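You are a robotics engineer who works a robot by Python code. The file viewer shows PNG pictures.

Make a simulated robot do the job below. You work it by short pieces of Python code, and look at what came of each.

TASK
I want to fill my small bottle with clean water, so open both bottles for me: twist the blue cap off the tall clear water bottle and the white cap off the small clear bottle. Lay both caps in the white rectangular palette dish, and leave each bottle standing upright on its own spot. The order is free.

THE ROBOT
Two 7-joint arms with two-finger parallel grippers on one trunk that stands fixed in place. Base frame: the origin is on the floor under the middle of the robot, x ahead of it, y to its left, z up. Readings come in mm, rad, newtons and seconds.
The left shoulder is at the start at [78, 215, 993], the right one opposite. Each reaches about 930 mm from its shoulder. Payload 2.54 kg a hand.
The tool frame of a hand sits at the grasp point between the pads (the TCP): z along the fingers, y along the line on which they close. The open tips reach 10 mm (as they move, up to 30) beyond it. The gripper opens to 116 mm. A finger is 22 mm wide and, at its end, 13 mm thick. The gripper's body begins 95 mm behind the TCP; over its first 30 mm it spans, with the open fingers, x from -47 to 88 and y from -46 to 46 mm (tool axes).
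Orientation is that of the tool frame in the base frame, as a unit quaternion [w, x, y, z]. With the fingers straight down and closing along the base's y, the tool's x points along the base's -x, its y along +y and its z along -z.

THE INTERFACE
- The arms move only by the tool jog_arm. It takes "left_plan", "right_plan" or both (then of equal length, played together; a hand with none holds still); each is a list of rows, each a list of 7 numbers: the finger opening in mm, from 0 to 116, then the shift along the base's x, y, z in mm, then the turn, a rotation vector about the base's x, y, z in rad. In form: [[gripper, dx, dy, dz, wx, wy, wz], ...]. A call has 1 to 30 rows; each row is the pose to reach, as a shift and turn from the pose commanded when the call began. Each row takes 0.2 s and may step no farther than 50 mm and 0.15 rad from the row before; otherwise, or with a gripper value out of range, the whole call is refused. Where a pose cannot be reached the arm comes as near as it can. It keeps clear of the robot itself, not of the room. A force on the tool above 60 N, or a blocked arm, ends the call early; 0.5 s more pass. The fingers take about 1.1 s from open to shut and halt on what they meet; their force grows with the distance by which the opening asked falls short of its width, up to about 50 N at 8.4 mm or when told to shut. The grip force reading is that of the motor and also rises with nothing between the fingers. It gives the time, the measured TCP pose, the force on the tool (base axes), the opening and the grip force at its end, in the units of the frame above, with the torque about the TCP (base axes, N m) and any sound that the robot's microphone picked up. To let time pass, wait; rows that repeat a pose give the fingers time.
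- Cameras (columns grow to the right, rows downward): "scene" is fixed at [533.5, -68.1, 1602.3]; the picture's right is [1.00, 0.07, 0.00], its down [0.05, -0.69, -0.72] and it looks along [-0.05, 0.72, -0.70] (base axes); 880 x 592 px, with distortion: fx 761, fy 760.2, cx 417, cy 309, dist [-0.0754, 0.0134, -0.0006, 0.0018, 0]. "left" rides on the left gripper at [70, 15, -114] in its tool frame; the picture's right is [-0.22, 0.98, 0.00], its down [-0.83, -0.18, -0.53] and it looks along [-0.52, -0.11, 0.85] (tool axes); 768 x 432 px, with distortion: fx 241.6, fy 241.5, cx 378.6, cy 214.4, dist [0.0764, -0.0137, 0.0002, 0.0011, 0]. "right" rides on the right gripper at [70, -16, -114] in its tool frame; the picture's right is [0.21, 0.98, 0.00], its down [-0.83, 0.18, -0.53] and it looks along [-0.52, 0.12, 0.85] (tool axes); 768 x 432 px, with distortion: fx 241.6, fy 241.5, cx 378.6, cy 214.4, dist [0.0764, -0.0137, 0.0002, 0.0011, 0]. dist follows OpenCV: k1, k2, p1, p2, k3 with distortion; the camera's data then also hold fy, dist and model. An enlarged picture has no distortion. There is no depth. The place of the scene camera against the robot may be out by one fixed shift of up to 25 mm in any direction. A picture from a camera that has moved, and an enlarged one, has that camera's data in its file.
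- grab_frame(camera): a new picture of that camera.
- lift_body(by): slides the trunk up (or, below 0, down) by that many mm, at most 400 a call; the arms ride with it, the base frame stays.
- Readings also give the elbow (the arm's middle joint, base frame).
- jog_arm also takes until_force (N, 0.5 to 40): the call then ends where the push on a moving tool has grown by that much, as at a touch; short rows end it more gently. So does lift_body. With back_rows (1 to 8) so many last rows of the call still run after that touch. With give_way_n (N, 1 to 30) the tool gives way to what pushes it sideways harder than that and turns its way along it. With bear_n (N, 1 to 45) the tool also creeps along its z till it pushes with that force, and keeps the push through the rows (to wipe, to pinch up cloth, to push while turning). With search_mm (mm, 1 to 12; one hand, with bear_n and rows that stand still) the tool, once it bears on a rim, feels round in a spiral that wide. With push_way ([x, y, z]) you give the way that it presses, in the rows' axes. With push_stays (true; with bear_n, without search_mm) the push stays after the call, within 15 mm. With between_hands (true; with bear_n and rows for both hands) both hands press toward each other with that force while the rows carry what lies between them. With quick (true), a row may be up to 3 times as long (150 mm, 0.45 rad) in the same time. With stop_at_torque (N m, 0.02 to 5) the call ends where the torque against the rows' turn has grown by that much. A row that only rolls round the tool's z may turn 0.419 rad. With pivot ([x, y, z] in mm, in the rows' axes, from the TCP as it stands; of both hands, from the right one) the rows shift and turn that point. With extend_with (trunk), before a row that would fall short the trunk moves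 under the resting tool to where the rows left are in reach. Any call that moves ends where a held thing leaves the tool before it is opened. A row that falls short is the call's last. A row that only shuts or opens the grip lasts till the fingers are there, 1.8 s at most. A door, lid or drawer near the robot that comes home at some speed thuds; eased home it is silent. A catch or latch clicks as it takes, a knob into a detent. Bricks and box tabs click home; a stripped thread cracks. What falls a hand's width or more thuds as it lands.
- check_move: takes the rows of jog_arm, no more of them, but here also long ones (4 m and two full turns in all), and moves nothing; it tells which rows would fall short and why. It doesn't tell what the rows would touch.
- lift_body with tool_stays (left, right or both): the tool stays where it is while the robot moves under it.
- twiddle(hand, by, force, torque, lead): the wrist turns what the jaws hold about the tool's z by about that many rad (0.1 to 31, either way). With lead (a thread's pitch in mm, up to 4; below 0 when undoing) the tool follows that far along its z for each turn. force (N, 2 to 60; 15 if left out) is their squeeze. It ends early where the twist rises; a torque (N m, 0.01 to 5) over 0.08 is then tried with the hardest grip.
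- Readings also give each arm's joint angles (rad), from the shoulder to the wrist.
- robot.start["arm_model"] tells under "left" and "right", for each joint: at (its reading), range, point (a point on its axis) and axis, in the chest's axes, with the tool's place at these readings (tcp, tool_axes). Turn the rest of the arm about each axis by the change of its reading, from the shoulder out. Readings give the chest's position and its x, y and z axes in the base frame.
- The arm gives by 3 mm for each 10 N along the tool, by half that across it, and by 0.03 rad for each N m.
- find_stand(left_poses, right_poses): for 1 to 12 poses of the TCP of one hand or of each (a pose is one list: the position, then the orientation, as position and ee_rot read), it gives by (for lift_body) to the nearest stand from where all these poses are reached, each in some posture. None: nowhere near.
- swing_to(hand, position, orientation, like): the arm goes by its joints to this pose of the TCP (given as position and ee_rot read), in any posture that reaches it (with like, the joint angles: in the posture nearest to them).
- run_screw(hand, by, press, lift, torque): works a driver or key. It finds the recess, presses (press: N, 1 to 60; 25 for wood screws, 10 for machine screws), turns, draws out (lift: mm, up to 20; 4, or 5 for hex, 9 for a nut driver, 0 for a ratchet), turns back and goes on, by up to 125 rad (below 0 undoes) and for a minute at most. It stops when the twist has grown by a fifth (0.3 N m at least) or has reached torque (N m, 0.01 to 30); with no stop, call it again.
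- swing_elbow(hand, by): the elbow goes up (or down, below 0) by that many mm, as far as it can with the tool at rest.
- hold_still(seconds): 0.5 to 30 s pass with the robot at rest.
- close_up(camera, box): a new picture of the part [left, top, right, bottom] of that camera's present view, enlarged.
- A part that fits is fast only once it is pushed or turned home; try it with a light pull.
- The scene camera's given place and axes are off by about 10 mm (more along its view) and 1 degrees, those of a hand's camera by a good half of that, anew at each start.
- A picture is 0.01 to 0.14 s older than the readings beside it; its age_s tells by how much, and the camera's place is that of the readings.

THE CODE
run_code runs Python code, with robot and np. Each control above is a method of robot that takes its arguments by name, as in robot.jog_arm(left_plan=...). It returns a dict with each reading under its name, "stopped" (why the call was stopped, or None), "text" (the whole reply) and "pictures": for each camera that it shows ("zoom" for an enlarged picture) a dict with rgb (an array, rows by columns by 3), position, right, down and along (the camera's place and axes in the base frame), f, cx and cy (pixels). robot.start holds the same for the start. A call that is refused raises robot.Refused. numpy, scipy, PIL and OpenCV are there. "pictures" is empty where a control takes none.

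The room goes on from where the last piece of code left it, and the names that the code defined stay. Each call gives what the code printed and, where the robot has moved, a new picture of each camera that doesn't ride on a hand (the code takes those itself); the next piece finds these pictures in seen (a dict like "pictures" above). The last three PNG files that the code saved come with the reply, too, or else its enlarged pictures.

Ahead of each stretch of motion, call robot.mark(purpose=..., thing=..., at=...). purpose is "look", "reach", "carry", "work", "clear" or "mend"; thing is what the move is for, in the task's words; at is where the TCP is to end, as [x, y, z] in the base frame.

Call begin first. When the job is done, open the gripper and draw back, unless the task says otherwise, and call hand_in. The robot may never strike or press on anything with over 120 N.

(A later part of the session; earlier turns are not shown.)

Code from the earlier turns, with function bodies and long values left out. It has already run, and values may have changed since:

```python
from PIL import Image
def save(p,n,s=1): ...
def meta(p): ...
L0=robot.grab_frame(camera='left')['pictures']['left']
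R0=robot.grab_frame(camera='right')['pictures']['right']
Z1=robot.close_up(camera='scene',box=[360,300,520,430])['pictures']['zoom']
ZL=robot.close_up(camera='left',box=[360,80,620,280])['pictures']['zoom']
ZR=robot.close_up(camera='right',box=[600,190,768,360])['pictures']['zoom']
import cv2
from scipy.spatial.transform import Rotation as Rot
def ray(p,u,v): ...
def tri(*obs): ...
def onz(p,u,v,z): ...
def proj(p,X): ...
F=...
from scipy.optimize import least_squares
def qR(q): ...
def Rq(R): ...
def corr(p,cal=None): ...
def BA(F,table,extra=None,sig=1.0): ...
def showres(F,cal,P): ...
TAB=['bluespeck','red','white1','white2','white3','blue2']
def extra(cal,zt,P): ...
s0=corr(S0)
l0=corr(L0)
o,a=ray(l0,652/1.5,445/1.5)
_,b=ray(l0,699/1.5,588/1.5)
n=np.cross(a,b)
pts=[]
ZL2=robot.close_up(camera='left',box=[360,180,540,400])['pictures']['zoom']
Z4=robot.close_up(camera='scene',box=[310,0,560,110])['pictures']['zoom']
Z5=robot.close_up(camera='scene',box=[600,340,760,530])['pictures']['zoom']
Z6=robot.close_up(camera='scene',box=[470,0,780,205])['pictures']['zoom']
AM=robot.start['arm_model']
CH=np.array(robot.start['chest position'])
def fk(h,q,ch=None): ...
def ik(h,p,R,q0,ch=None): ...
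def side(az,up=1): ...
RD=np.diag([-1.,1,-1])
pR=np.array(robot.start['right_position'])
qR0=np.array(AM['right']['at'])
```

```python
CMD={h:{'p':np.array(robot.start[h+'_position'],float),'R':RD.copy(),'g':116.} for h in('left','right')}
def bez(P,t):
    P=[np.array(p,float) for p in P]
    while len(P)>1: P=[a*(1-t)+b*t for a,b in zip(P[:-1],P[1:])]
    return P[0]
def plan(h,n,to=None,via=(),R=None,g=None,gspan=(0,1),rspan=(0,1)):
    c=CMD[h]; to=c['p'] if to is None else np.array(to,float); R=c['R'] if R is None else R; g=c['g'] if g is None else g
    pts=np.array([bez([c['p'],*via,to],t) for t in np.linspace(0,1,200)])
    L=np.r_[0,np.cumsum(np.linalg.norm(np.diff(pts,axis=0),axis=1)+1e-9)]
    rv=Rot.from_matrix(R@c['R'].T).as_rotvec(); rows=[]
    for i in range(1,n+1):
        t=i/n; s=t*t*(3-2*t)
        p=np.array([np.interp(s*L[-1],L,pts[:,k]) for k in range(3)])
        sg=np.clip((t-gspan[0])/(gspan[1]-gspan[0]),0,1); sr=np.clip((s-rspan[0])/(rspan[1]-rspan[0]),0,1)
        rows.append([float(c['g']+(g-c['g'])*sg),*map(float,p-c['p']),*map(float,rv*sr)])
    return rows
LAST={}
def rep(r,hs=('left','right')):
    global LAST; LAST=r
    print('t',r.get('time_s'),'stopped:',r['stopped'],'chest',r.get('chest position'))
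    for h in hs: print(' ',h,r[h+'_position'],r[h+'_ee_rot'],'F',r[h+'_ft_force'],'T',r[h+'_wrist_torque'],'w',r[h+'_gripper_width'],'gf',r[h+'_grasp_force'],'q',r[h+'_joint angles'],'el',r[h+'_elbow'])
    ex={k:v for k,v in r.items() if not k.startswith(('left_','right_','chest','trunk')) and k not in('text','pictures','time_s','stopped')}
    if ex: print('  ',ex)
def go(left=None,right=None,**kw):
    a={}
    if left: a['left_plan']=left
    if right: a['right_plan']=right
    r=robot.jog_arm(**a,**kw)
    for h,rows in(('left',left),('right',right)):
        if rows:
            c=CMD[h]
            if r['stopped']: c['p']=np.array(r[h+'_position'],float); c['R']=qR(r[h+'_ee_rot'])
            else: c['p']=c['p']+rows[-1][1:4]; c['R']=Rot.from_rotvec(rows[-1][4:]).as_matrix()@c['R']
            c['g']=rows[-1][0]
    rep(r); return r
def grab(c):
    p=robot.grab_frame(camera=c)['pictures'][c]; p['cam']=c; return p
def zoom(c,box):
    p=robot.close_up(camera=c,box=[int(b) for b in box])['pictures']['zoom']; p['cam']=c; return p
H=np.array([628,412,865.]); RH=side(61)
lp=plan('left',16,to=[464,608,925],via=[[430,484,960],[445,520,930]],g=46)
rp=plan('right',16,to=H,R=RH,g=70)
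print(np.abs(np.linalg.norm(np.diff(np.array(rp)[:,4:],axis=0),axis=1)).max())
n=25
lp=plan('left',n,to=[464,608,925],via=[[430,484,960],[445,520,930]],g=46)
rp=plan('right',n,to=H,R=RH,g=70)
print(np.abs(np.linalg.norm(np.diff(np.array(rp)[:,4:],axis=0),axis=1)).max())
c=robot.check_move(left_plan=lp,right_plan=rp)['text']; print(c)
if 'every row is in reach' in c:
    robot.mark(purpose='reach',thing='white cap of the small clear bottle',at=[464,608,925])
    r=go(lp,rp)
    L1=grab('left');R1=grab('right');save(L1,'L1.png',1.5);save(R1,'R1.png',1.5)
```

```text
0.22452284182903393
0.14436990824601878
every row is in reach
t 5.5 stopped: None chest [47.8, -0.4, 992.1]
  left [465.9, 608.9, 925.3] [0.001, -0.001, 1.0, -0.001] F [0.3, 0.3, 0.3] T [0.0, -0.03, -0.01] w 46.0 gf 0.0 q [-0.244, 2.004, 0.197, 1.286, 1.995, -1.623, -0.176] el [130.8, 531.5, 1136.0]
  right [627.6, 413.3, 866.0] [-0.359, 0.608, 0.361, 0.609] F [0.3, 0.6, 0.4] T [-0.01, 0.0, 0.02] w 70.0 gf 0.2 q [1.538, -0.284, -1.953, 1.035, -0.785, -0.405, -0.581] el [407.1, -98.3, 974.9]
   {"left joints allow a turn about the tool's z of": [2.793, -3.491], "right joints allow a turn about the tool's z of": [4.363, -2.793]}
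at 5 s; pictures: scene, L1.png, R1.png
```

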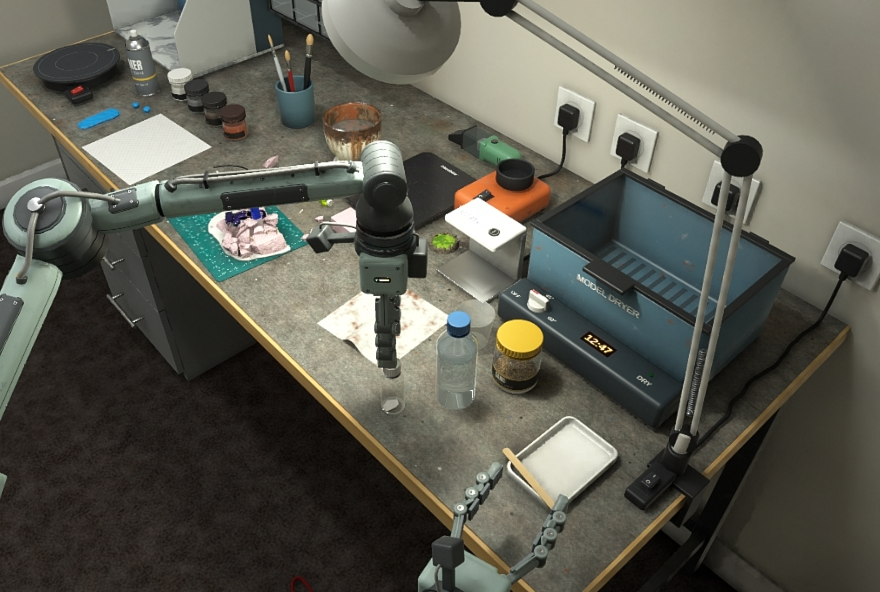

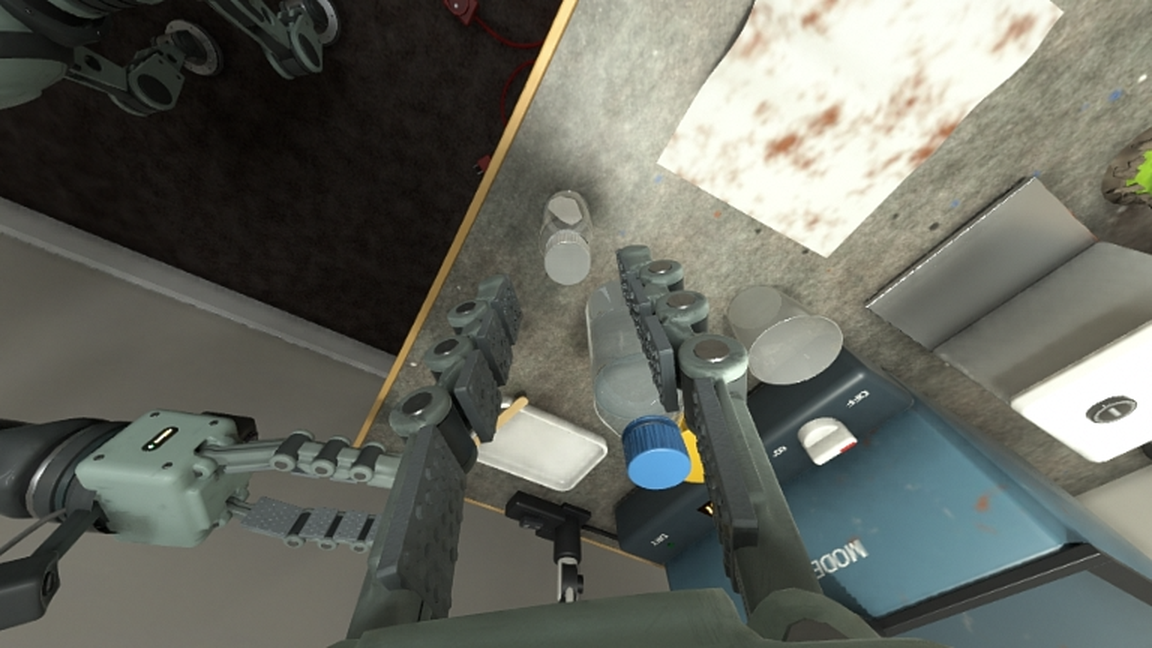

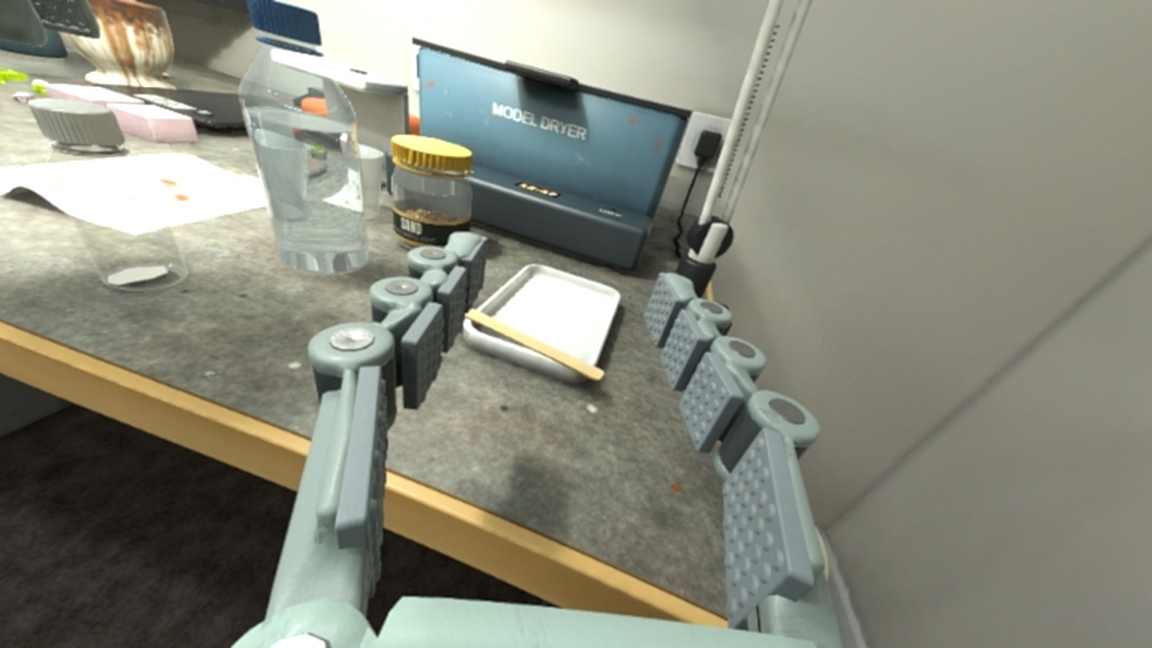

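```python
r1=r
ZL1=zoom('left',[260,90,580,340]); save(ZL1,'a.png',2)
ZR1=zoom('right',[0,0,480,340]); save(ZR1,'b.png',2)
Z7=zoom('scene',[330,300,490,425]); save(Z7,'c.png',1.5)
print(meta(ZL1),meta(ZR1),meta(Z7))
```

```text
{'position': array([ 393.6,  623.5, 1038.4]), 'right': array([ 0.215,  0.977, -0.002]), 'down': array([ 0.826, -0.18 ,  0.535]), 'along': array([ 0.522, -0.116, -0.845]), 'f': 429.2, 'cx': 316.5, 'cy': 216.5, 'age_s': 0.045, 'cam': 'left'} {'position': array([559. , 319.4, 934.7]), 'right': array([ 0.855, -0.47 ,  0.219]), 'down': array([-0.095, -0.558, -0.825]), 'along': array([ 0.509,  0.684, -0.522]), 'f': 323.5, 'cx': 494.8, 'cy': 271.9, 'age_s': 0.039, 'cam': 'right'} {'position': array([ 533.5,  -68.1, 1602.3]), 'right': array([0.997, 0.075, 0.   ]), 'down': array([ 0.052, -0.695, -0.718]), 'along': array([-0.053,  0.716, -0.697]), 'f': 3555.9, 'cx': 473.1, 'cy': 41.9, 'age_s': 0.031, 'cam': 'scene'}
at 5 s; pictures: a.png, b.png, c.png
```

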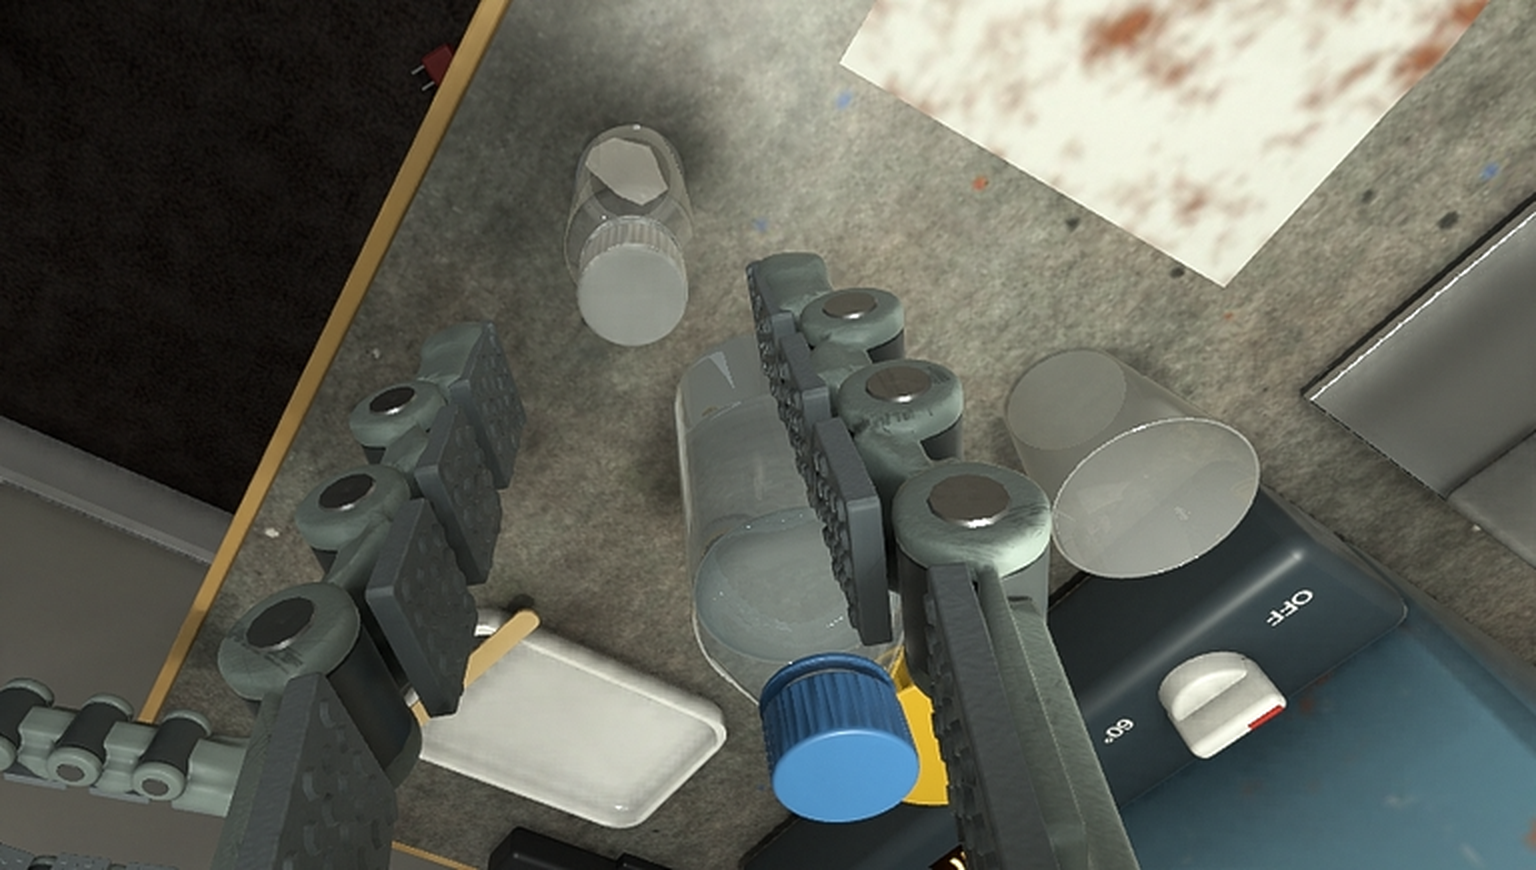

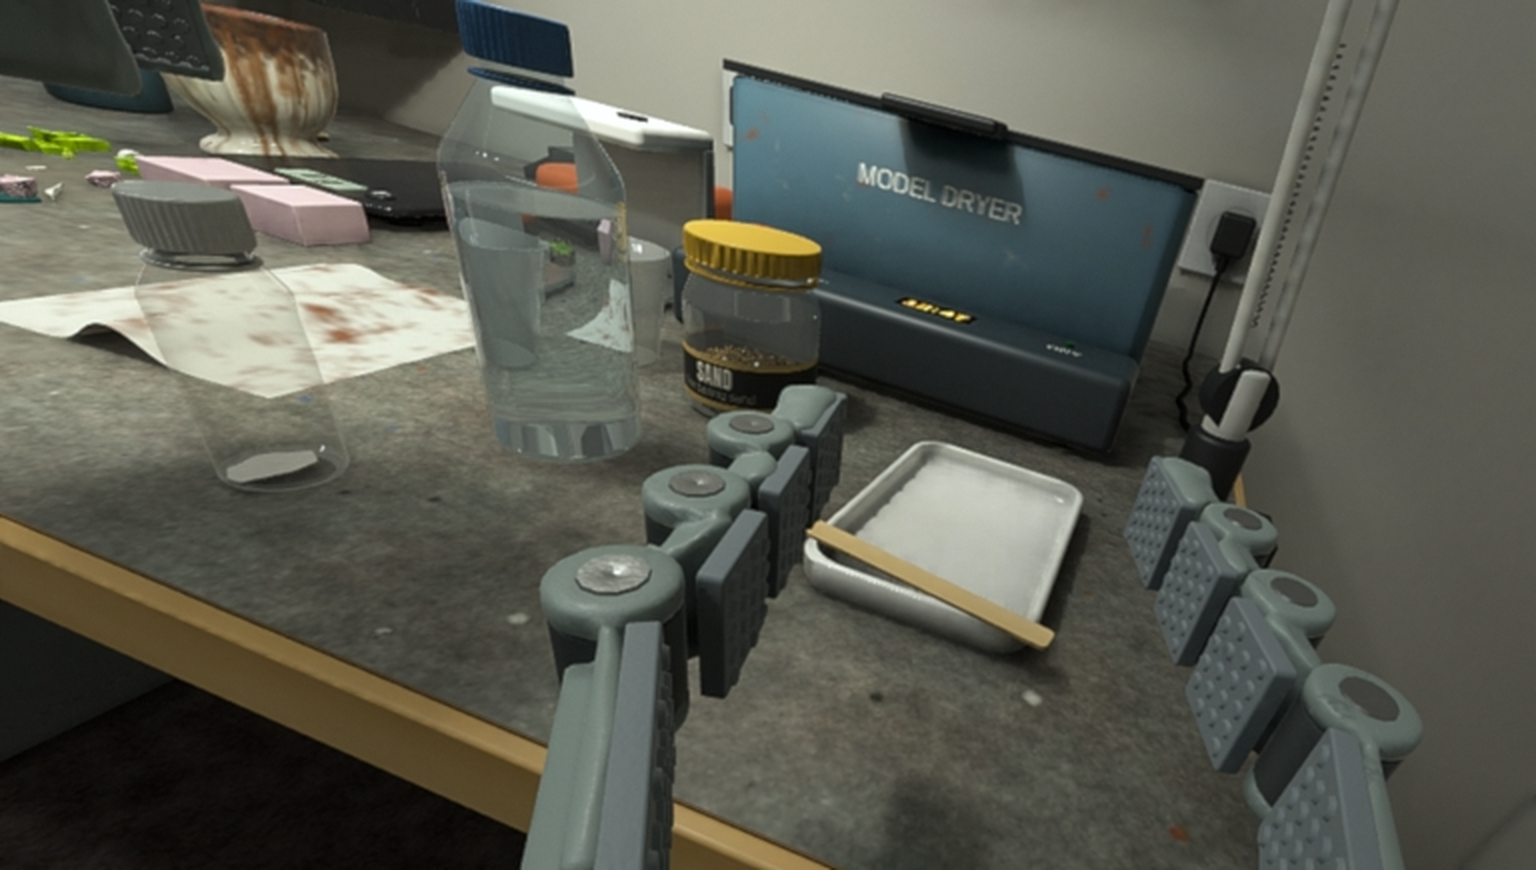

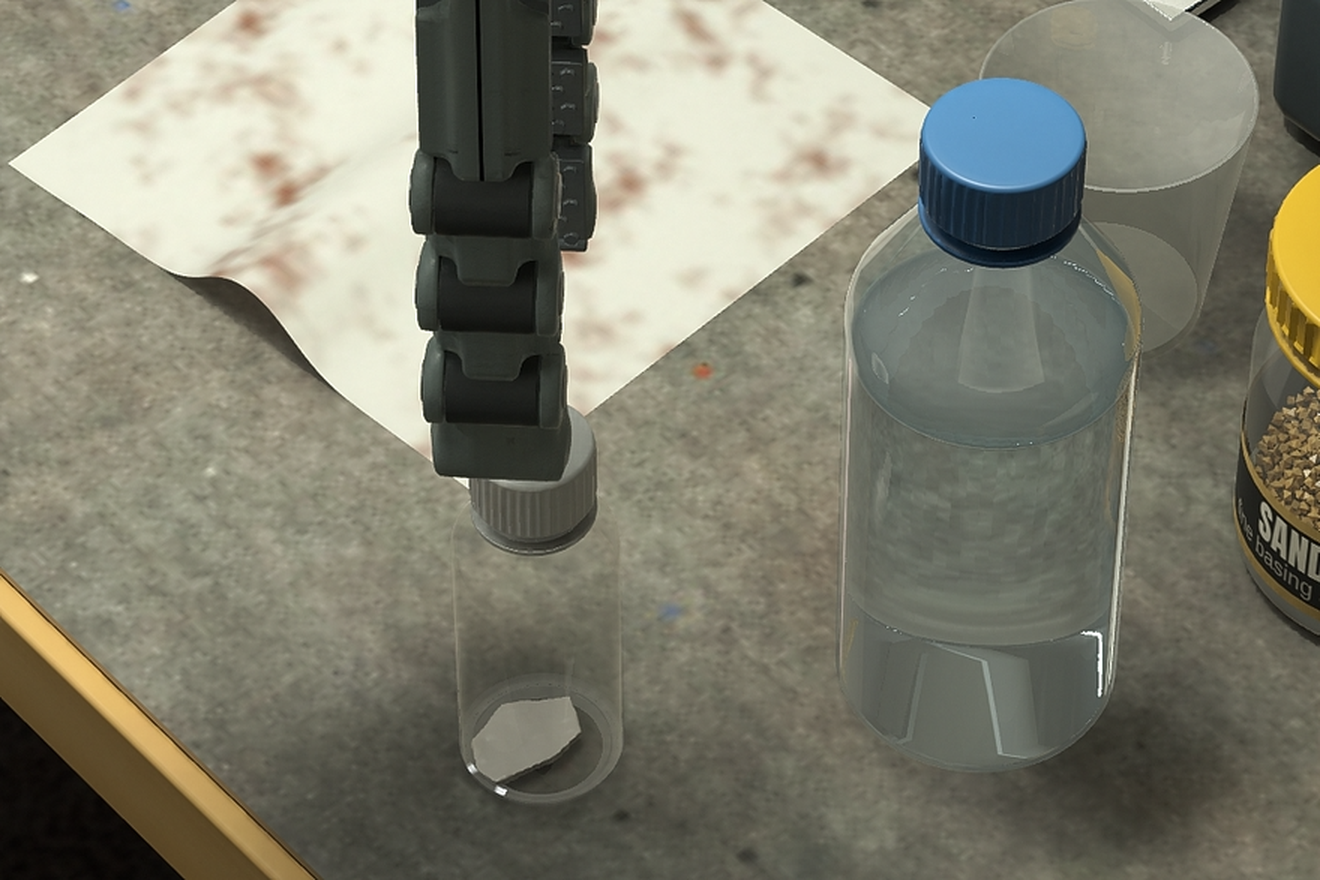

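```python
def o(p,u,v,s): return (p,(u+.5)/s-.5,(v+.5)/s-.5)
F['wcap']+=[o(ZL1,633,294,2),o(ZR1,177,190,2)]
F['bcap']+=[o(ZL1,845,775,2)]
F['ycap']+=[o(ZR1,752,237,2)]
F['bluespeck']+=[o(ZL1,844,100,2)]
F['red']+=[o(ZL1,980,183,2),o(ZR1,421,369,2)]
F['papercorner']+=[o(ZL1,1225,287,2)]
F['white1']+=[o(ZL1,271,533,2),o(ZR1,517,619,2)]
F['white3']+=[o(ZR1,1031,698,2)]
F['blue3']=[(Z1,311,392),o(ZL1,761,226,2)]
F['dark1']=[(Z1,394,179),o(ZL1,1073,223,2)]
F['paper2']=[(ZL,402,34),(ZR,638,68),o(ZL1,840,64,2),o(ZR1,272,397,2)]
F['stickA']+=[o(ZL1,534,615,2),o(ZR1,815,526,2)]
F['stickB']+=[o(ZR1,1049,638,2)]
TAB+=['blue3','dark1']
pl=np.array(r1['left_position']);Rl=qR(r1['left_ee_rot']);pr=np.array(r1['right_position']);Rr=qR(r1['right_ee_rot'])
(cal,zt,P),(scal,szt,sP),s=BA(F,TAB,extra)
print(cal,zt,szt,s.cost); showres(F,cal,P); print(sP['wcap'],sP['bcap'])
def ontool(ob,p,R,ax,val,cal=None):
    oo,d=ray(corr(ob[0],cal),ob[1],ob[2]); oo=R.T@(oo-p); d=R.T@d; return oo+d*(val-oo[ax])/d[ax]
print('L tips',ontool(o(ZL1,494,322,2),pl,Rl,1,-23,cal),ontool(o(ZL1,526,417,2),pl,Rl,1,-23,cal),ontool(o(ZL1,494,322,2),pl,Rl,0,11,cal),ontool(o(ZL1,526,417,2),pl,Rl,0,-11,cal),ontool(o(ZL1,747,265,2),pl,Rl,0,11,cal))
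print('L tips by scene',ontool(o(Z7,437,474,1.5),pl,Rl,1,-35,cal),ontool(o(Z7,563,479,1.5),pl,Rl,1,-35,cal),ontool(o(Z7,587,250,1.5),pl,Rl,1,23,cal))
print('L tips by right',ontool(o(ZR1,224,80,2),pl,Rl,1,23,cal))
print('R tips',ontool(o(ZR1,846,395,2),pr,Rr,0,11,cal),ontool(o(ZR1,1151,458,2),pr,Rr,0,11,cal),ontool(o(ZR1,1124,537,2),pr,Rr,0,-11,cal))
```

```text
{'scene': array([ 7.087, -9.015,  5.982,  0.007,  0.01 ,  0.008]), 'left': array([-1.525,  2.258,  0.402,  0.001,  0.001,  0.012]), 'right': array([-0.505,  3.674,  3.032,  0.002, -0.005,  0.007])} 781.2179504778126 2.0568785195460073 268.6606598261223
wcap [465.995 605.892 869.339] [[-0.4, -0.3], [1.2, 0.6], [-0.0, -0.1], [-0.8, 0.3], [0.0, 0.9]]
bcap [550.513 629.94  931.146] [[-0.1, 0.0], [-0.0, -0.8], [0.2, 0.6]]
ycap [633.763 668.9   866.324] [[0.1, 0.2], [0.4, -0.3], [0.3, -0.2]]
bluespeck [458.518 670.357 781.072] [[-0.7, -0.2], [0.9, 0.6], [-0.1, 0.4]]
red [491.323 707.801 781.173] [[0.2, -0.1], [0.0, -0.2], [0.2, -0.4], [-0.4, 0.1], [0.3, -0.7]]
papercorner [543.758 784.978 780.814] [[0.1, 0.5], [0.2, -0.6], [0.0, 0.1]]
white1 [534.351 505.702 781.611] [[-0.2, 0.8], [-1.3, -0.1], [-0.5, 0.6], [63.6, -50.8], [0.4, 0.3]]
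white2 [566.752 440.754 781.22 ] [[0.4, -0.4], [-0.6, 0.0], [-0.0, -0.6]]
white3 [673.686 430.692 781.133] [[-0.8, -0.8], [-0.2, 0.4], [1.2, 0.2]]
stickA [619.748 531.47  792.84 ] [[2.4, 2.3], [0.4, -0.0], [-0.0, -0.5], [-13.1, -3.5]]
stickB [681.472 440.44  796.466] [[-0.2, -0.4], [0.2, 0.9], [-0.1, 0.8]]
blue2 [627.938 596.628 781.191] [[-0.1, -0.1], [-0.1, 0.4]]
thing [462.902 605.348 783.886] [[-0.4, 0.2], [0.6, 0.1], [-0.2, 0.6]]
blue3 [489.225 641.556 781.202] [[0.3, -0.3], [-0.5, -0.5]]
dark1 [510.55  735.902 781.201] [[-0.1, -0.1], [-0.1, 0.1]]
paper2 [448.377 670.351 781.513] [[-0.3, -1.6], [-0.8, 1.6], [0.3, -0.0], [-0.4, -0.3]]
[1.158 1.695 1.893] [1.126 1.866 1.723]
L tips [ 16.204 -23.     17.919] [ -2.468 -23.     17.216] [ 11.    -26.422  30.624] [-11.    -27.171  32.618] [11.    20.682 31.236]
L tips by scene [ 13.432 -35.     29.927] [ -9.058 -35.     29.782] [-8.87  23.    30.822]
L tips by right [-10.512  23.     28.882]
R tips [ 11.    -35.115  21.818] [11.    34.507 20.775] [-11.     35.49   21.709]
at 5 s; pictures: none, as the robot has not moved
```

```python
F['white2'].append(F['white1'].pop(3)); F['stickA'].pop(3)
F['La']=[o(ZL1,494,322,2)];F['Lb']=[o(ZL1,526,417,2)];F['Lc']=[o(ZL1,747,265,2)]
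for k in('La','Lb','Lc'): F.pop(k)
F['Ld']=[o(Z7,587,250,1.5),o(ZR1,224,80,2)]
def extra2(cal,zt,P):
    r=list(extra(cal,zt,P))
    d=Rl.T@(P['Ld']-pl); r+=[(d[0]+10.5)/.7,(d[1]-23)/.7]; e=d[2]
    q=corr(ZL1,cal)
    for ob,t in((o(ZL1,494,322,2),[10.7,-23,e]),(o(ZL1,526,417,2),[-10.7,-23,e]),(o(ZL1,747,265,2),[10.7,23,e])):
        r+=list((proj(q,pl+Rl@np.array(t))[0]-ob[1:])/1.5)
    a=ontool(o(ZR1,846,395,2),pr,Rr,0,10.7,cal);b=ontool(o(ZR1,1151,458,2),pr,Rr,0,10.7,cal)
    r+=[(a[1]+35)/.7,(b[1]-35)/.7]
    return r
(cal,zt,P),(scal,szt,sP),s=BA(F,TAB,extra2)
print(cal,zt,szt,s.cost,np.array(extra2(cal,zt,P))); showres(F,cal,P); print(sP['wcap'],sP['bcap'],Rl.T@(P['Ld']-pl))
CAL=cal
def circ(c,r,R=np.eye(3)): return np.array([np.array(c)+R@[r*np.cos(a),r*np.sin(a),0] for a in np.linspace(0,2*np.pi,40)])
def over(p,curves,name,s=2):
    im=np.array(Image.fromarray(np.asarray(p['rgb']).astype(np.uint8)).resize((int(p['rgb'].shape[1]*s),int(p['rgb'].shape[0]*s)),Image.LANCZOS))
    for c in curves:
        for u,v in (proj(corr(p),c)+.5)*s-.5:
            if abs(u)<5000 and abs(v)<5000: cv2.circle(im,(int(round(u)),int(round(v))),1,(255,0,0),-1)
    Image.fromarray(im).save(name)
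W=P['wcap'].copy();B=P['bcap'].copy()
cur=[circ(W,12),circ(W-[0,0,14],12),circ(W-[0,0,17],12),circ(W-[0,0,27],16),circ([W[0],W[1],zt],16),circ(B,15),circ(B-[0,0,17],15),circ(B-[0,0,21],15),circ(B-[0,0,50],27.5),circ([B[0],B[1],zt],27.5)]
over(ZR1,cur,'b.png');over(Z1,cur,'c.png',1.5)
print('R tips',ontool(o(ZR1,846,395,2),pr,Rr,0,11,cal))
```

```text
{'scene': array([ 6.954, -9.661,  5.734,  0.008,  0.011,  0.009]), 'left': array([ 1.464,  2.496,  0.184,  0.001, -0.   ,  0.013]), 'right': array([-0.298,  3.749,  4.22 ,  0.002, -0.004,  0.008])} 779.48901358767 1.0342414448248507 21.591567258803472 [-0.633  0.484 -0.375  0.28  -0.031  1.104  0.955 -0.289  1.565  0.507 -0.57   0.415  0.794 -0.292]
wcap [466.954 608.421 868.448] [[-0.9, -0.2], [0.7, 0.8], [0.3, 0.1], [-0.9, 0.1], [0.8, 0.9]]
bcap [551.919 632.481 930.461] [[0.2, -0.2], [0.1, -0.3], [-0.3, -0.1]]
ycap [635.398 671.522 865.35 ] [[0.0, 0.1], [0.2, -0.2], [0.2, -0.1]]
bluespeck [459.503 673.495 779.414] [[-0.7, -0.2], [0.5, 0.4], [0.2, 0.2]]
red [492.555 711.162 779.534] [[-0.1, -0.1], [0.2, -0.2], [-0.3, -0.5], [-0.2, -0.1], [0.7, -0.5]]
papercorner [544.97  788.057 779.848] [[0.2, 0.6], [0.1, -0.5], [-0.1, -0.0]]
white1 [535.32  508.977 779.497] [[-0.4, 0.2], [-0.4, -0.7], [0.2, 0.1], [0.8, -0.3]]
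white2 [567.963 442.907 779.555] [[0.6, -0.2], [-0.5, 0.0], [-0.0, -0.7], [0.2, -0.4]]
white3 [675.258 432.53  779.42 ] [[-0.5, -0.3], [-0.3, 0.4], [0.5, -0.2]]
stickA [619.766 533.727 793.706] [[0.2, -0.1], [0.4, 0.0], [-0.5, -0.3]]
stickB [683.011 442.185 795.103] [[0.1, -0.0], [-0.1, 1.0], [-0.7, 0.3]]
blue2 [629.526 599.409 779.472] [[-0.1, -0.0], [0.0, 0.4]]
thing [463.937 608.29  782.364] [[-0.5, 0.2], [0.7, 0.2], [-0.3, 0.6]]
blue3 [490.443 644.584 779.529] [[0.3, 0.1], [-0.1, -0.6]]
dark1 [512.008 739.369 779.491] [[-0.0, 0.1], [0.1, 0.1]]
paper2 [449.213 673.262 780.248] [[-0.4, -1.6], [-0.8, 1.5], [0.3, -0.1], [-0.2, -0.4]]
Ld [476.434 632.634 895.479] [[1.3, 0.3], [-2.8, 0.2]]
[0.397 0.489 0.994] [0.477 0.582 0.968] [-10.522  23.773  29.794]
R tips [ 11.    -34.326  21.313]
at 5 s; pictures: b.png, c.png
```

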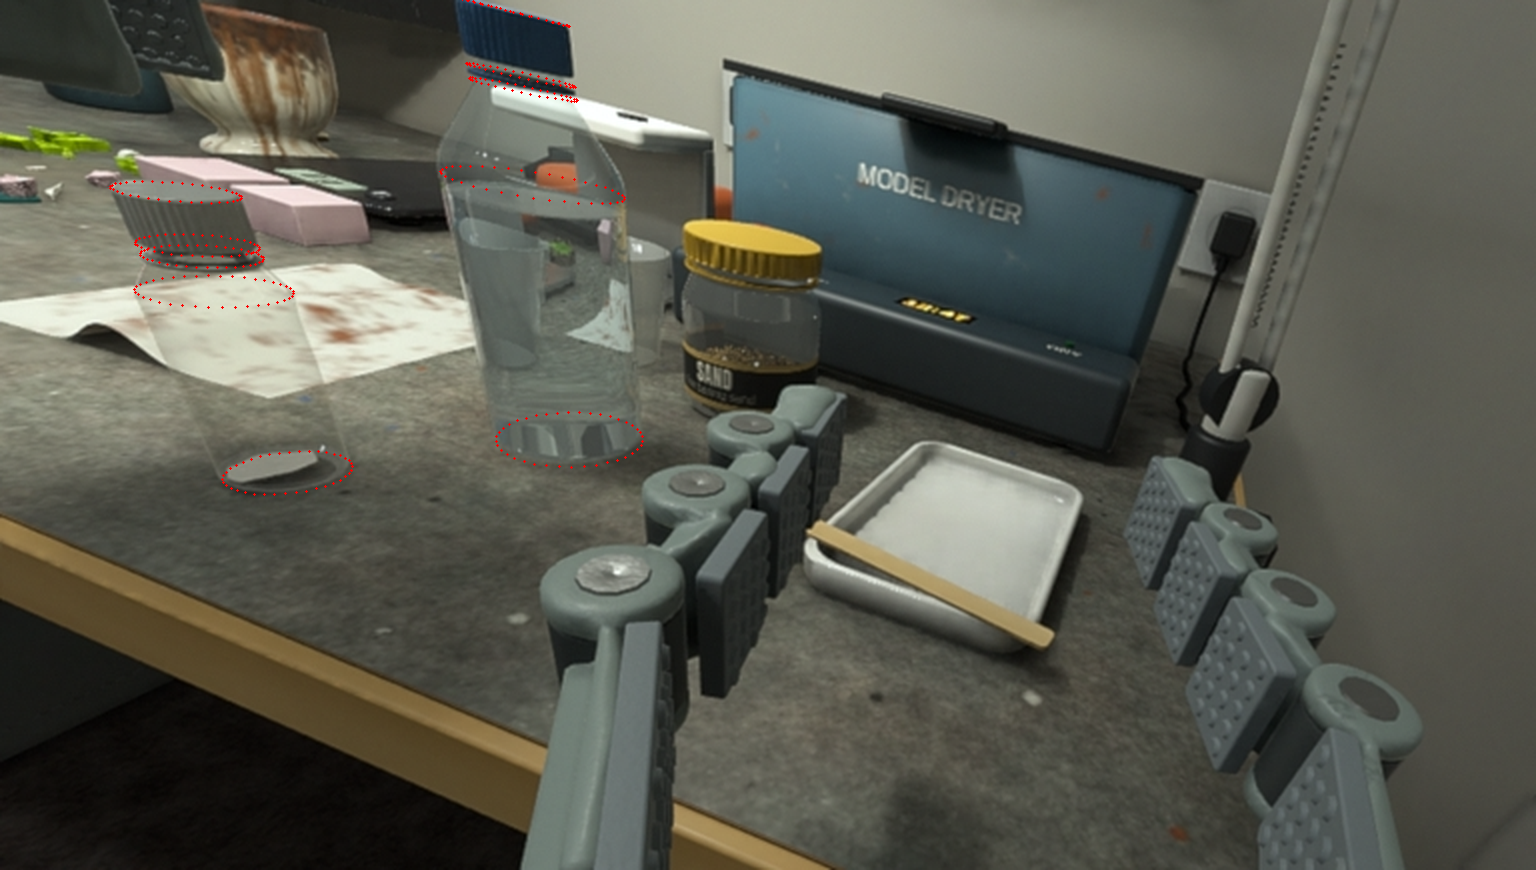

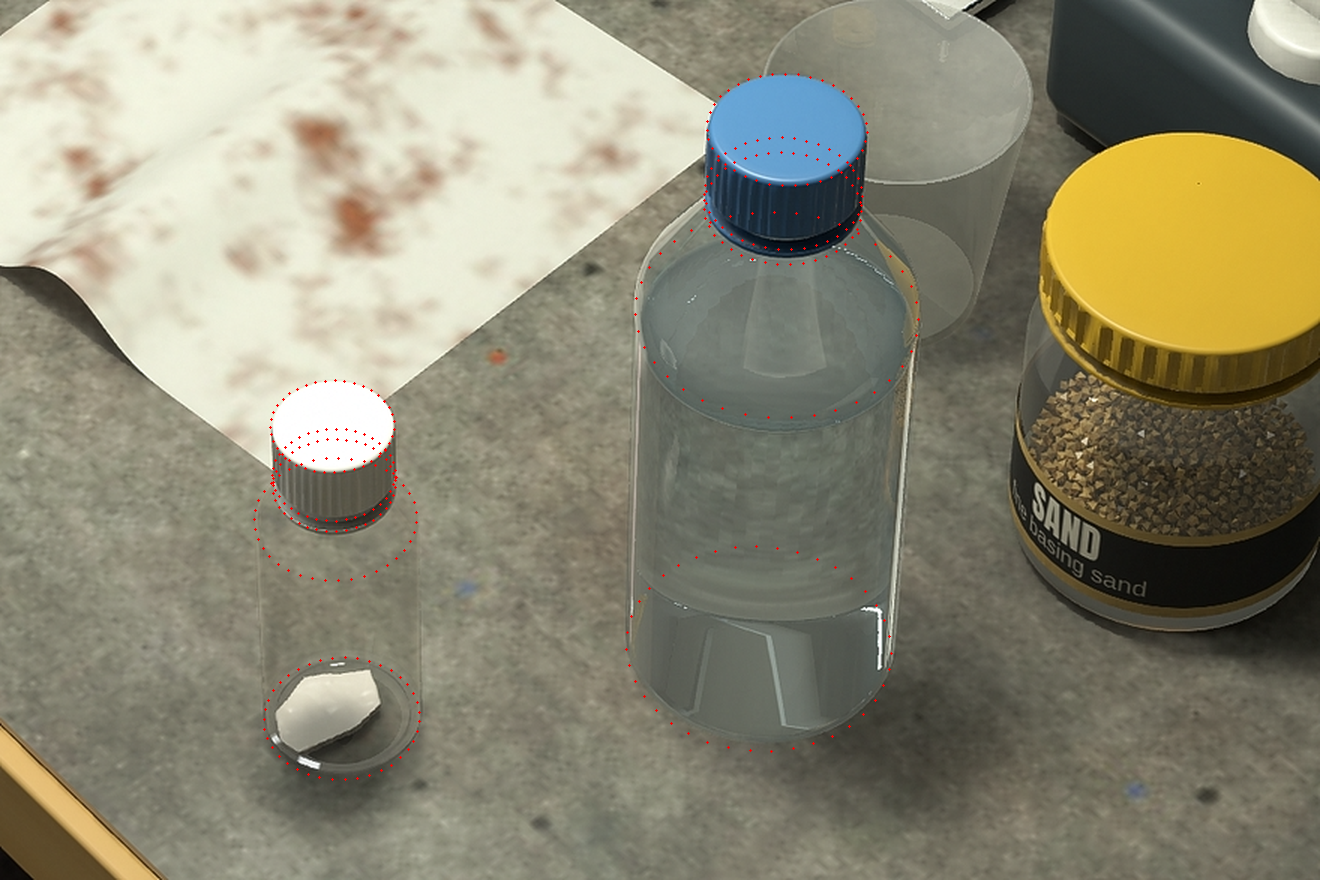

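```python
def meas(h): return np.array(LAST[h+'_position'],float)
def aim(h,p): return np.array(p,float)+CMD[h]['p']-meas(h)
print('pad ends',[ontool(o(ZL1,u,v,2),pl,Rl,0,11) for u,v in[(467,385),(455,408),(433,468),(420,502),(380,600)]])
robot.mark(purpose='reach',thing='white cap of the small clear bottle',at=[467,608.5,887])
lp=plan('left',5,to=aim('left',[466.8,608.5,887]),g=34)
lp+=[[20]+lp[-1][1:]]
r=go(lp)
a=zoom('left',[300,120,460,260]);save(a,'a.png',1.5)
b=zoom('right',[0,20,200,210]);save(b,'b.png',1.5)
```

```text
pad ends [array([ 11.   , -24.648,   5.75 ]), array([ 11.   , -25.424,  -1.188]), array([ 11.   , -25.717, -17.289]), array([ 11.   , -25.937, -24.987]), array([ 11.   , -26.772, -42.985])]
t 7.5 stopped: None chest [47.2, 0.3, 993.5]
  left [465.2, 607.5, 886.2] [0.0, -0.001, 1.0, -0.001] F [1.2, 0.4, 0.5] T [0.01, -0.02, 0.02] w 23.0 gf 16.6 q [-0.262, 1.965, 0.161, 1.333, 1.97, -1.55, -0.159] el [132.1, 536.0, 1122.0]
  right [627.5, 413.2, 866.1] [-0.359, 0.608, 0.362, 0.609] F [0.2, 0.2, -0.2] T [0.01, 0.0, -0.01] w 70.0 gf 0.1 q [1.536, -0.284, -1.953, 1.035, -0.787, -0.405, -0.581] el [407.1, -98.3, 974.9]
   {"left joints allow a turn about the tool's z of": [2.793, -3.491]}
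at 8 s; pictures: scene, a.png, b.png
```

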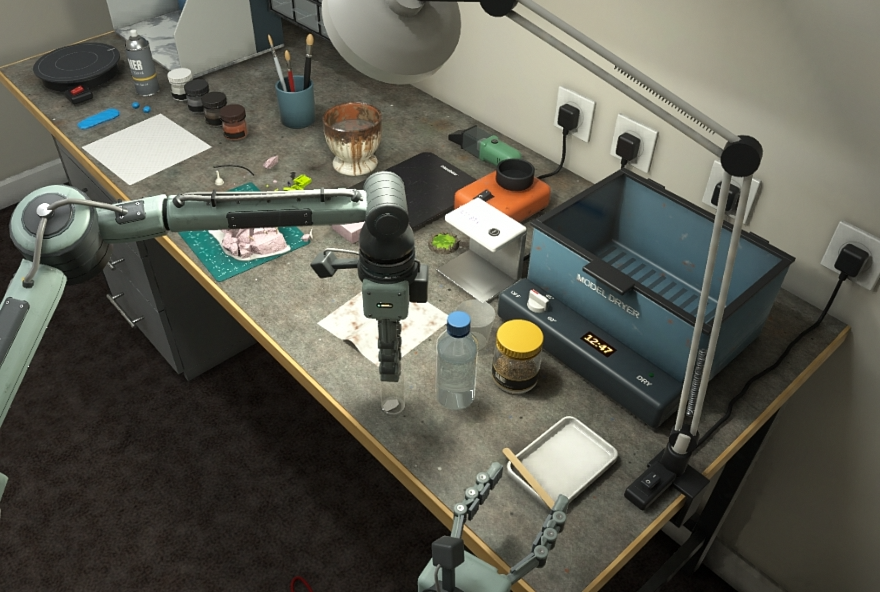

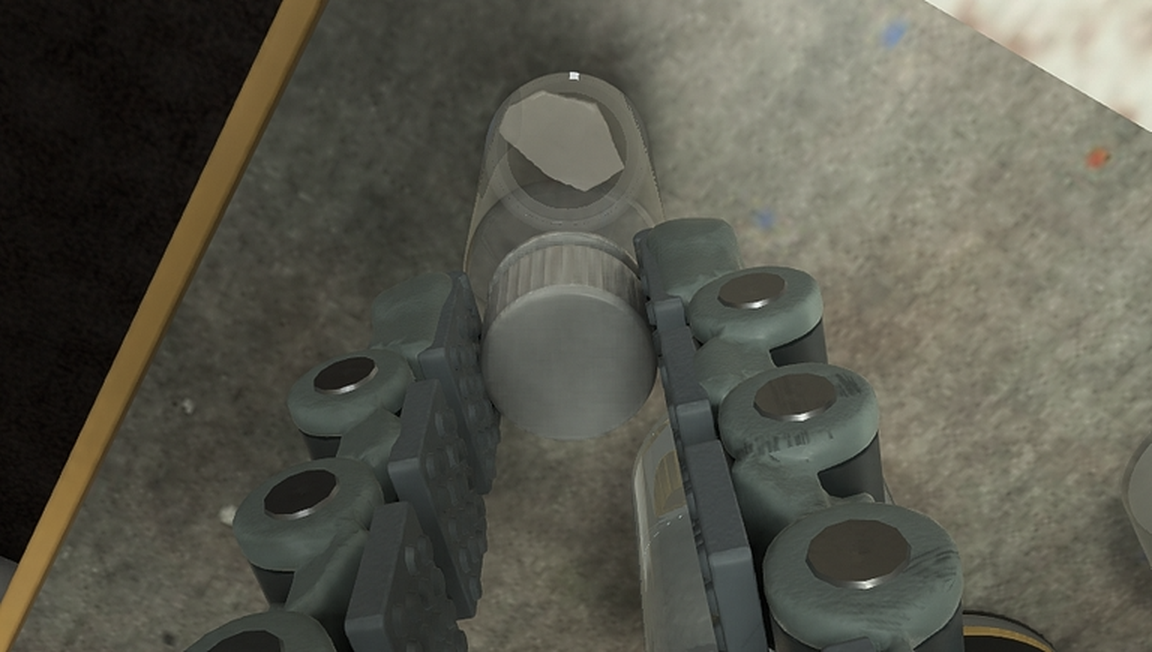

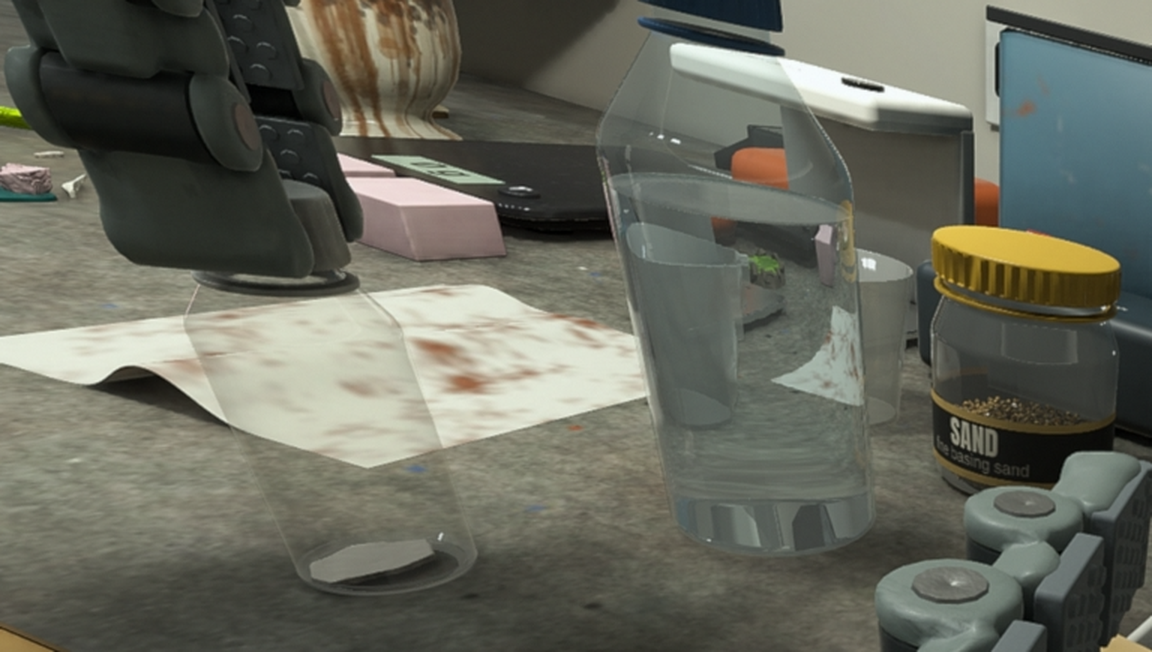

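```python
def pose(h,r=None):
    r=r or LAST; return np.array(r[h+'_position'],float),qR(r[h+'_ee_rot'])
off=ontool(o(a,570,363,1.5),*pose('left'),2,886.2-868.4); print('cap in tool',off)
print('tips',ontool(o(a,466,274,1.5),*pose('left'),0,10.7),ontool(o(a,634,233,1.5),*pose('left'),0,10.7))
PICK_S=CMD['left']['p'].copy()
HS=H+RH[:,2]*19; print(HS)
to=[HS[0]-1.5,HS[1]+0.5,940]
lp=plan('left',18,to=to,via=[[465,608,975],[450,520,935],[700,570,940],[665,480,940]])
for row in lp:
    p=CMD['left']['p']+row[1:4]; print(p,np.round(np.linalg.norm(p[:2]-B[:2])),(RH.T@(p-H))[1:])
print(robot.check_move(left_plan=lp)['text'])
```

```text
cap in tool [-2.947  3.055 17.8  ]
tips [10.7   -7.637 22.166] [10.7   14.774 23.38 ]
[637.211 428.618 865.   ]
[464.897 607.569 889.606] 91.0 [-237.467   91.975]
[464.856 607.032 897.857] 91.0 [-237.243   91.485]
[464.997 604.535 910.561] 91.0 [-235.908   89.369]
[467.356 597.385 925.659] 92.0 [-230.378   84.26 ]
[477.703 584.776 937.246] 88.0 [-215.216   78.248]
[496.341 572.309 941.971] 82.0 [-192.871   76.38 ]
[519.027 561.832 943.186] 78.0 [-167.95    78.215]
[543.702 552.515 943.   ] 80.0 [-141.852   82.029]
[569.175 543.442 942.278] 91.0 [-115.174   86.443]
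[594.381 533.673 941.431] 108.0 [-88.392  90.119]
[618.017 522.026 940.681] 129.0 [-62.073  91.391]
[637.843 506.875 940.167] 152.0 [-37.387  87.752]
[649.538 487.301 939.958] 175.0 [-17.669  76.302]
[650.726 467.149 939.955] 193.0 [-6.86  59.252]
[646.326 450.774 939.985] 205.0 [-2.769 42.798]
[641.046 438.939 939.998] 213.0 [-1.65  29.886]
[637.148 431.644 940.   ] 218.0 [-1.523 21.616]
[635.711 429.118 940.   ] 220.0 [-1.554 18.71 ]
every row is in reach
at 8 s; pictures: scene
```

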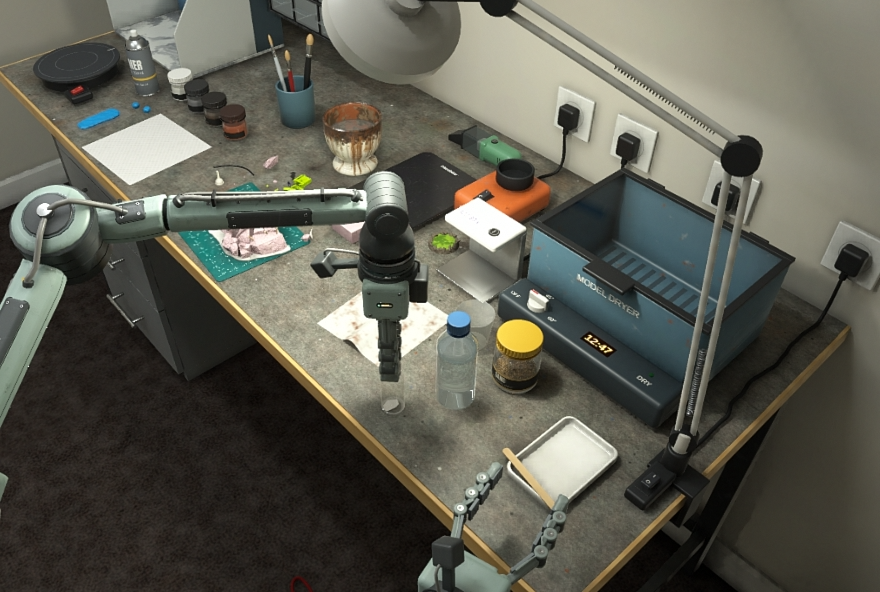

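```python
print(meta(a), meta(b))
for p,(pp,RR) in [(L0,pose('left',robot.start)),(ZL1,(pl,Rl)),(a,pose('left')),(R0,pose('right',robot.start)),(ZR1,(pr,Rr)),(b,pose('right'))]:
    print(RR.T@(p['position']-pp),RR.T@p['right'],RR.T@p['along'])
print(CMD)
```

```text
{'position': array([396. , 625.2, 999.7]), 'right': array([ 0.216,  0.976, -0.002]), 'down': array([ 0.826, -0.181,  0.533]), 'along': array([ 0.52 , -0.117, -0.846]), 'f': 757.0, 'cx': 379.8, 'cy': 292.5, 'age_s': 0.044, 'cam': 'left'} {'position': array([558.9, 319.3, 934.8]), 'right': array([ 0.855, -0.469,  0.219]), 'down': array([-0.095, -0.558, -0.824]), 'along': array([ 0.509,  0.684, -0.522]), 'f': 588.2, 'cx': 899.5, 'cy': 445.0, 'age_s': 0.038, 'cam': 'right'}
[  70.532   17.182 -113.1  ] [-0.218  0.976  0.002] [-0.522 -0.118  0.845]
[  72.045   14.518 -113.273] [-0.217  0.976  0.   ] [-0.52  -0.115  0.846]
[  69.165   17.611 -113.535] [-0.218  0.976  0.   ] [-0.52  -0.117  0.846]
[  70.432  -15.959 -112.4  ] [ 0.211  0.977 -0.   ] [-0.522  0.113  0.846]
[  68.721  -14.699 -115.344] [0.216 0.976 0.   ] [-0.522  0.115  0.845]
[  68.656  -14.756 -115.375] [ 0.215  0.977 -0.001] [-0.522  0.116  0.845]
{'left': {'p': array([464.9, 607.6, 886.7]), 'R': array([[-1.,  0.,  0.],
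       [ 0.,  1.,  0.],
       [ 0.,  0., -1.]]), 'g': 20}, 'right': {'p': array([628., 412., 865.]), 'R': array([[ 0.   ,  0.875,  0.485],
       [-0.   , -0.485,  0.875],
       [ 1.   , -0.   ,  0.   ]]), 'g': 70.0}}
at 8 s; pictures: none, as the robot has not moved
```

```python
MOUNT={'left':np.array([70.3,16,-113.5]),'right':np.array([69.7,-15.6,-114.])}
def fix(p,pp,RR):
    p['position']=pp+RR@MOUNT[p['cam']]; return p
def est(h,r=None):
    pp,RR=pose(h,r); return (pp+CMD[h]['p'])/2 if np.linalg.norm(pp-CMD[h]['p'])<3 else pp,RR
for p in(L0,ZL,ZL2): fix(p,np.array([426.9,484,1104.8]),pose('left',robot.start)[1])
for p in(R0,ZR): fix(p,np.array([401.8,66.5,1038.7]),pose('right',robot.start)[1])
pl=np.array([464.6,608.2,925.]);pr=np.array([627.6,412.4,865.])
fix(ZL1,pl,Rl);fix(L1,pl,Rl);fix(ZR1,pr,Rr);fix(R1,pr,Rr)
(cal,zt,P),(scal,szt,sP),s=BA(F,TAB,extra2); CAL=cal
print(cal,zt,s.cost,np.array(extra2(cal,zt,P)),P['wcap'],P['bcap'],Rl.T@(P['Ld']-pl))
W=P['wcap'].copy();B=P['bcap'].copy()
pe=est('left');fix(a,*pe)
print('cap in tool',ontool(o(a,570,363,1.5),*pe,2,pe[0][2]-W[2]))
print('tips',ontool(o(a,466,274,1.5),*pe,0,10.7),ontool(o(a,634,233,1.5),*pe,0,10.7))
print('tips',ontool(o(a,466,274,1.5),*pe,2,30),ontool(o(a,634,233,1.5),*pe,2,30),ontool(o(a,500,425,1.5),*pe,2,30))
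print('R tips',ontool(o(ZR1,846,395,2),pr,Rr,0,11),ontool(o(ZR1,1151,458,2),pr,Rr,0,11))
c=zoom('scene',[420,440,600,570]);save(c,'c.png',1.5)
```

```text
{'scene': array([ 8.011, -8.19 ,  5.47 ,  0.009,  0.009,  0.007]), 'left': array([-1.269,  1.334, -0.477,  0.001,  0.006,  0.012]), 'right': array([ 0.237,  4.471,  3.809,  0.005, -0.005,  0.005])} 779.0918038932219 21.587264950886464 [-0.368  0.141  0.024  0.047 -0.563  1.481  0.649 -0.59   1.153  0.273 -0.74   0.26  -0.712  0.065] [466.074 608.031 868.349] [551.031 632.181 930.451] [-10.894  24.037  29.566]
cap in tool [-0.35  -0.006 18.101]
tips [ 10.7   -11.908  28.796] [10.7   11.569 30.194]
tips [ 10.205 -12.13   30.   ] [10.779 11.573 30.   ] [-14.442 -13.827  30.   ]
R tips [ 11.    -35.378  24.284] [11.    34.769 23.665]
at 8 s; pictures: c.png
```

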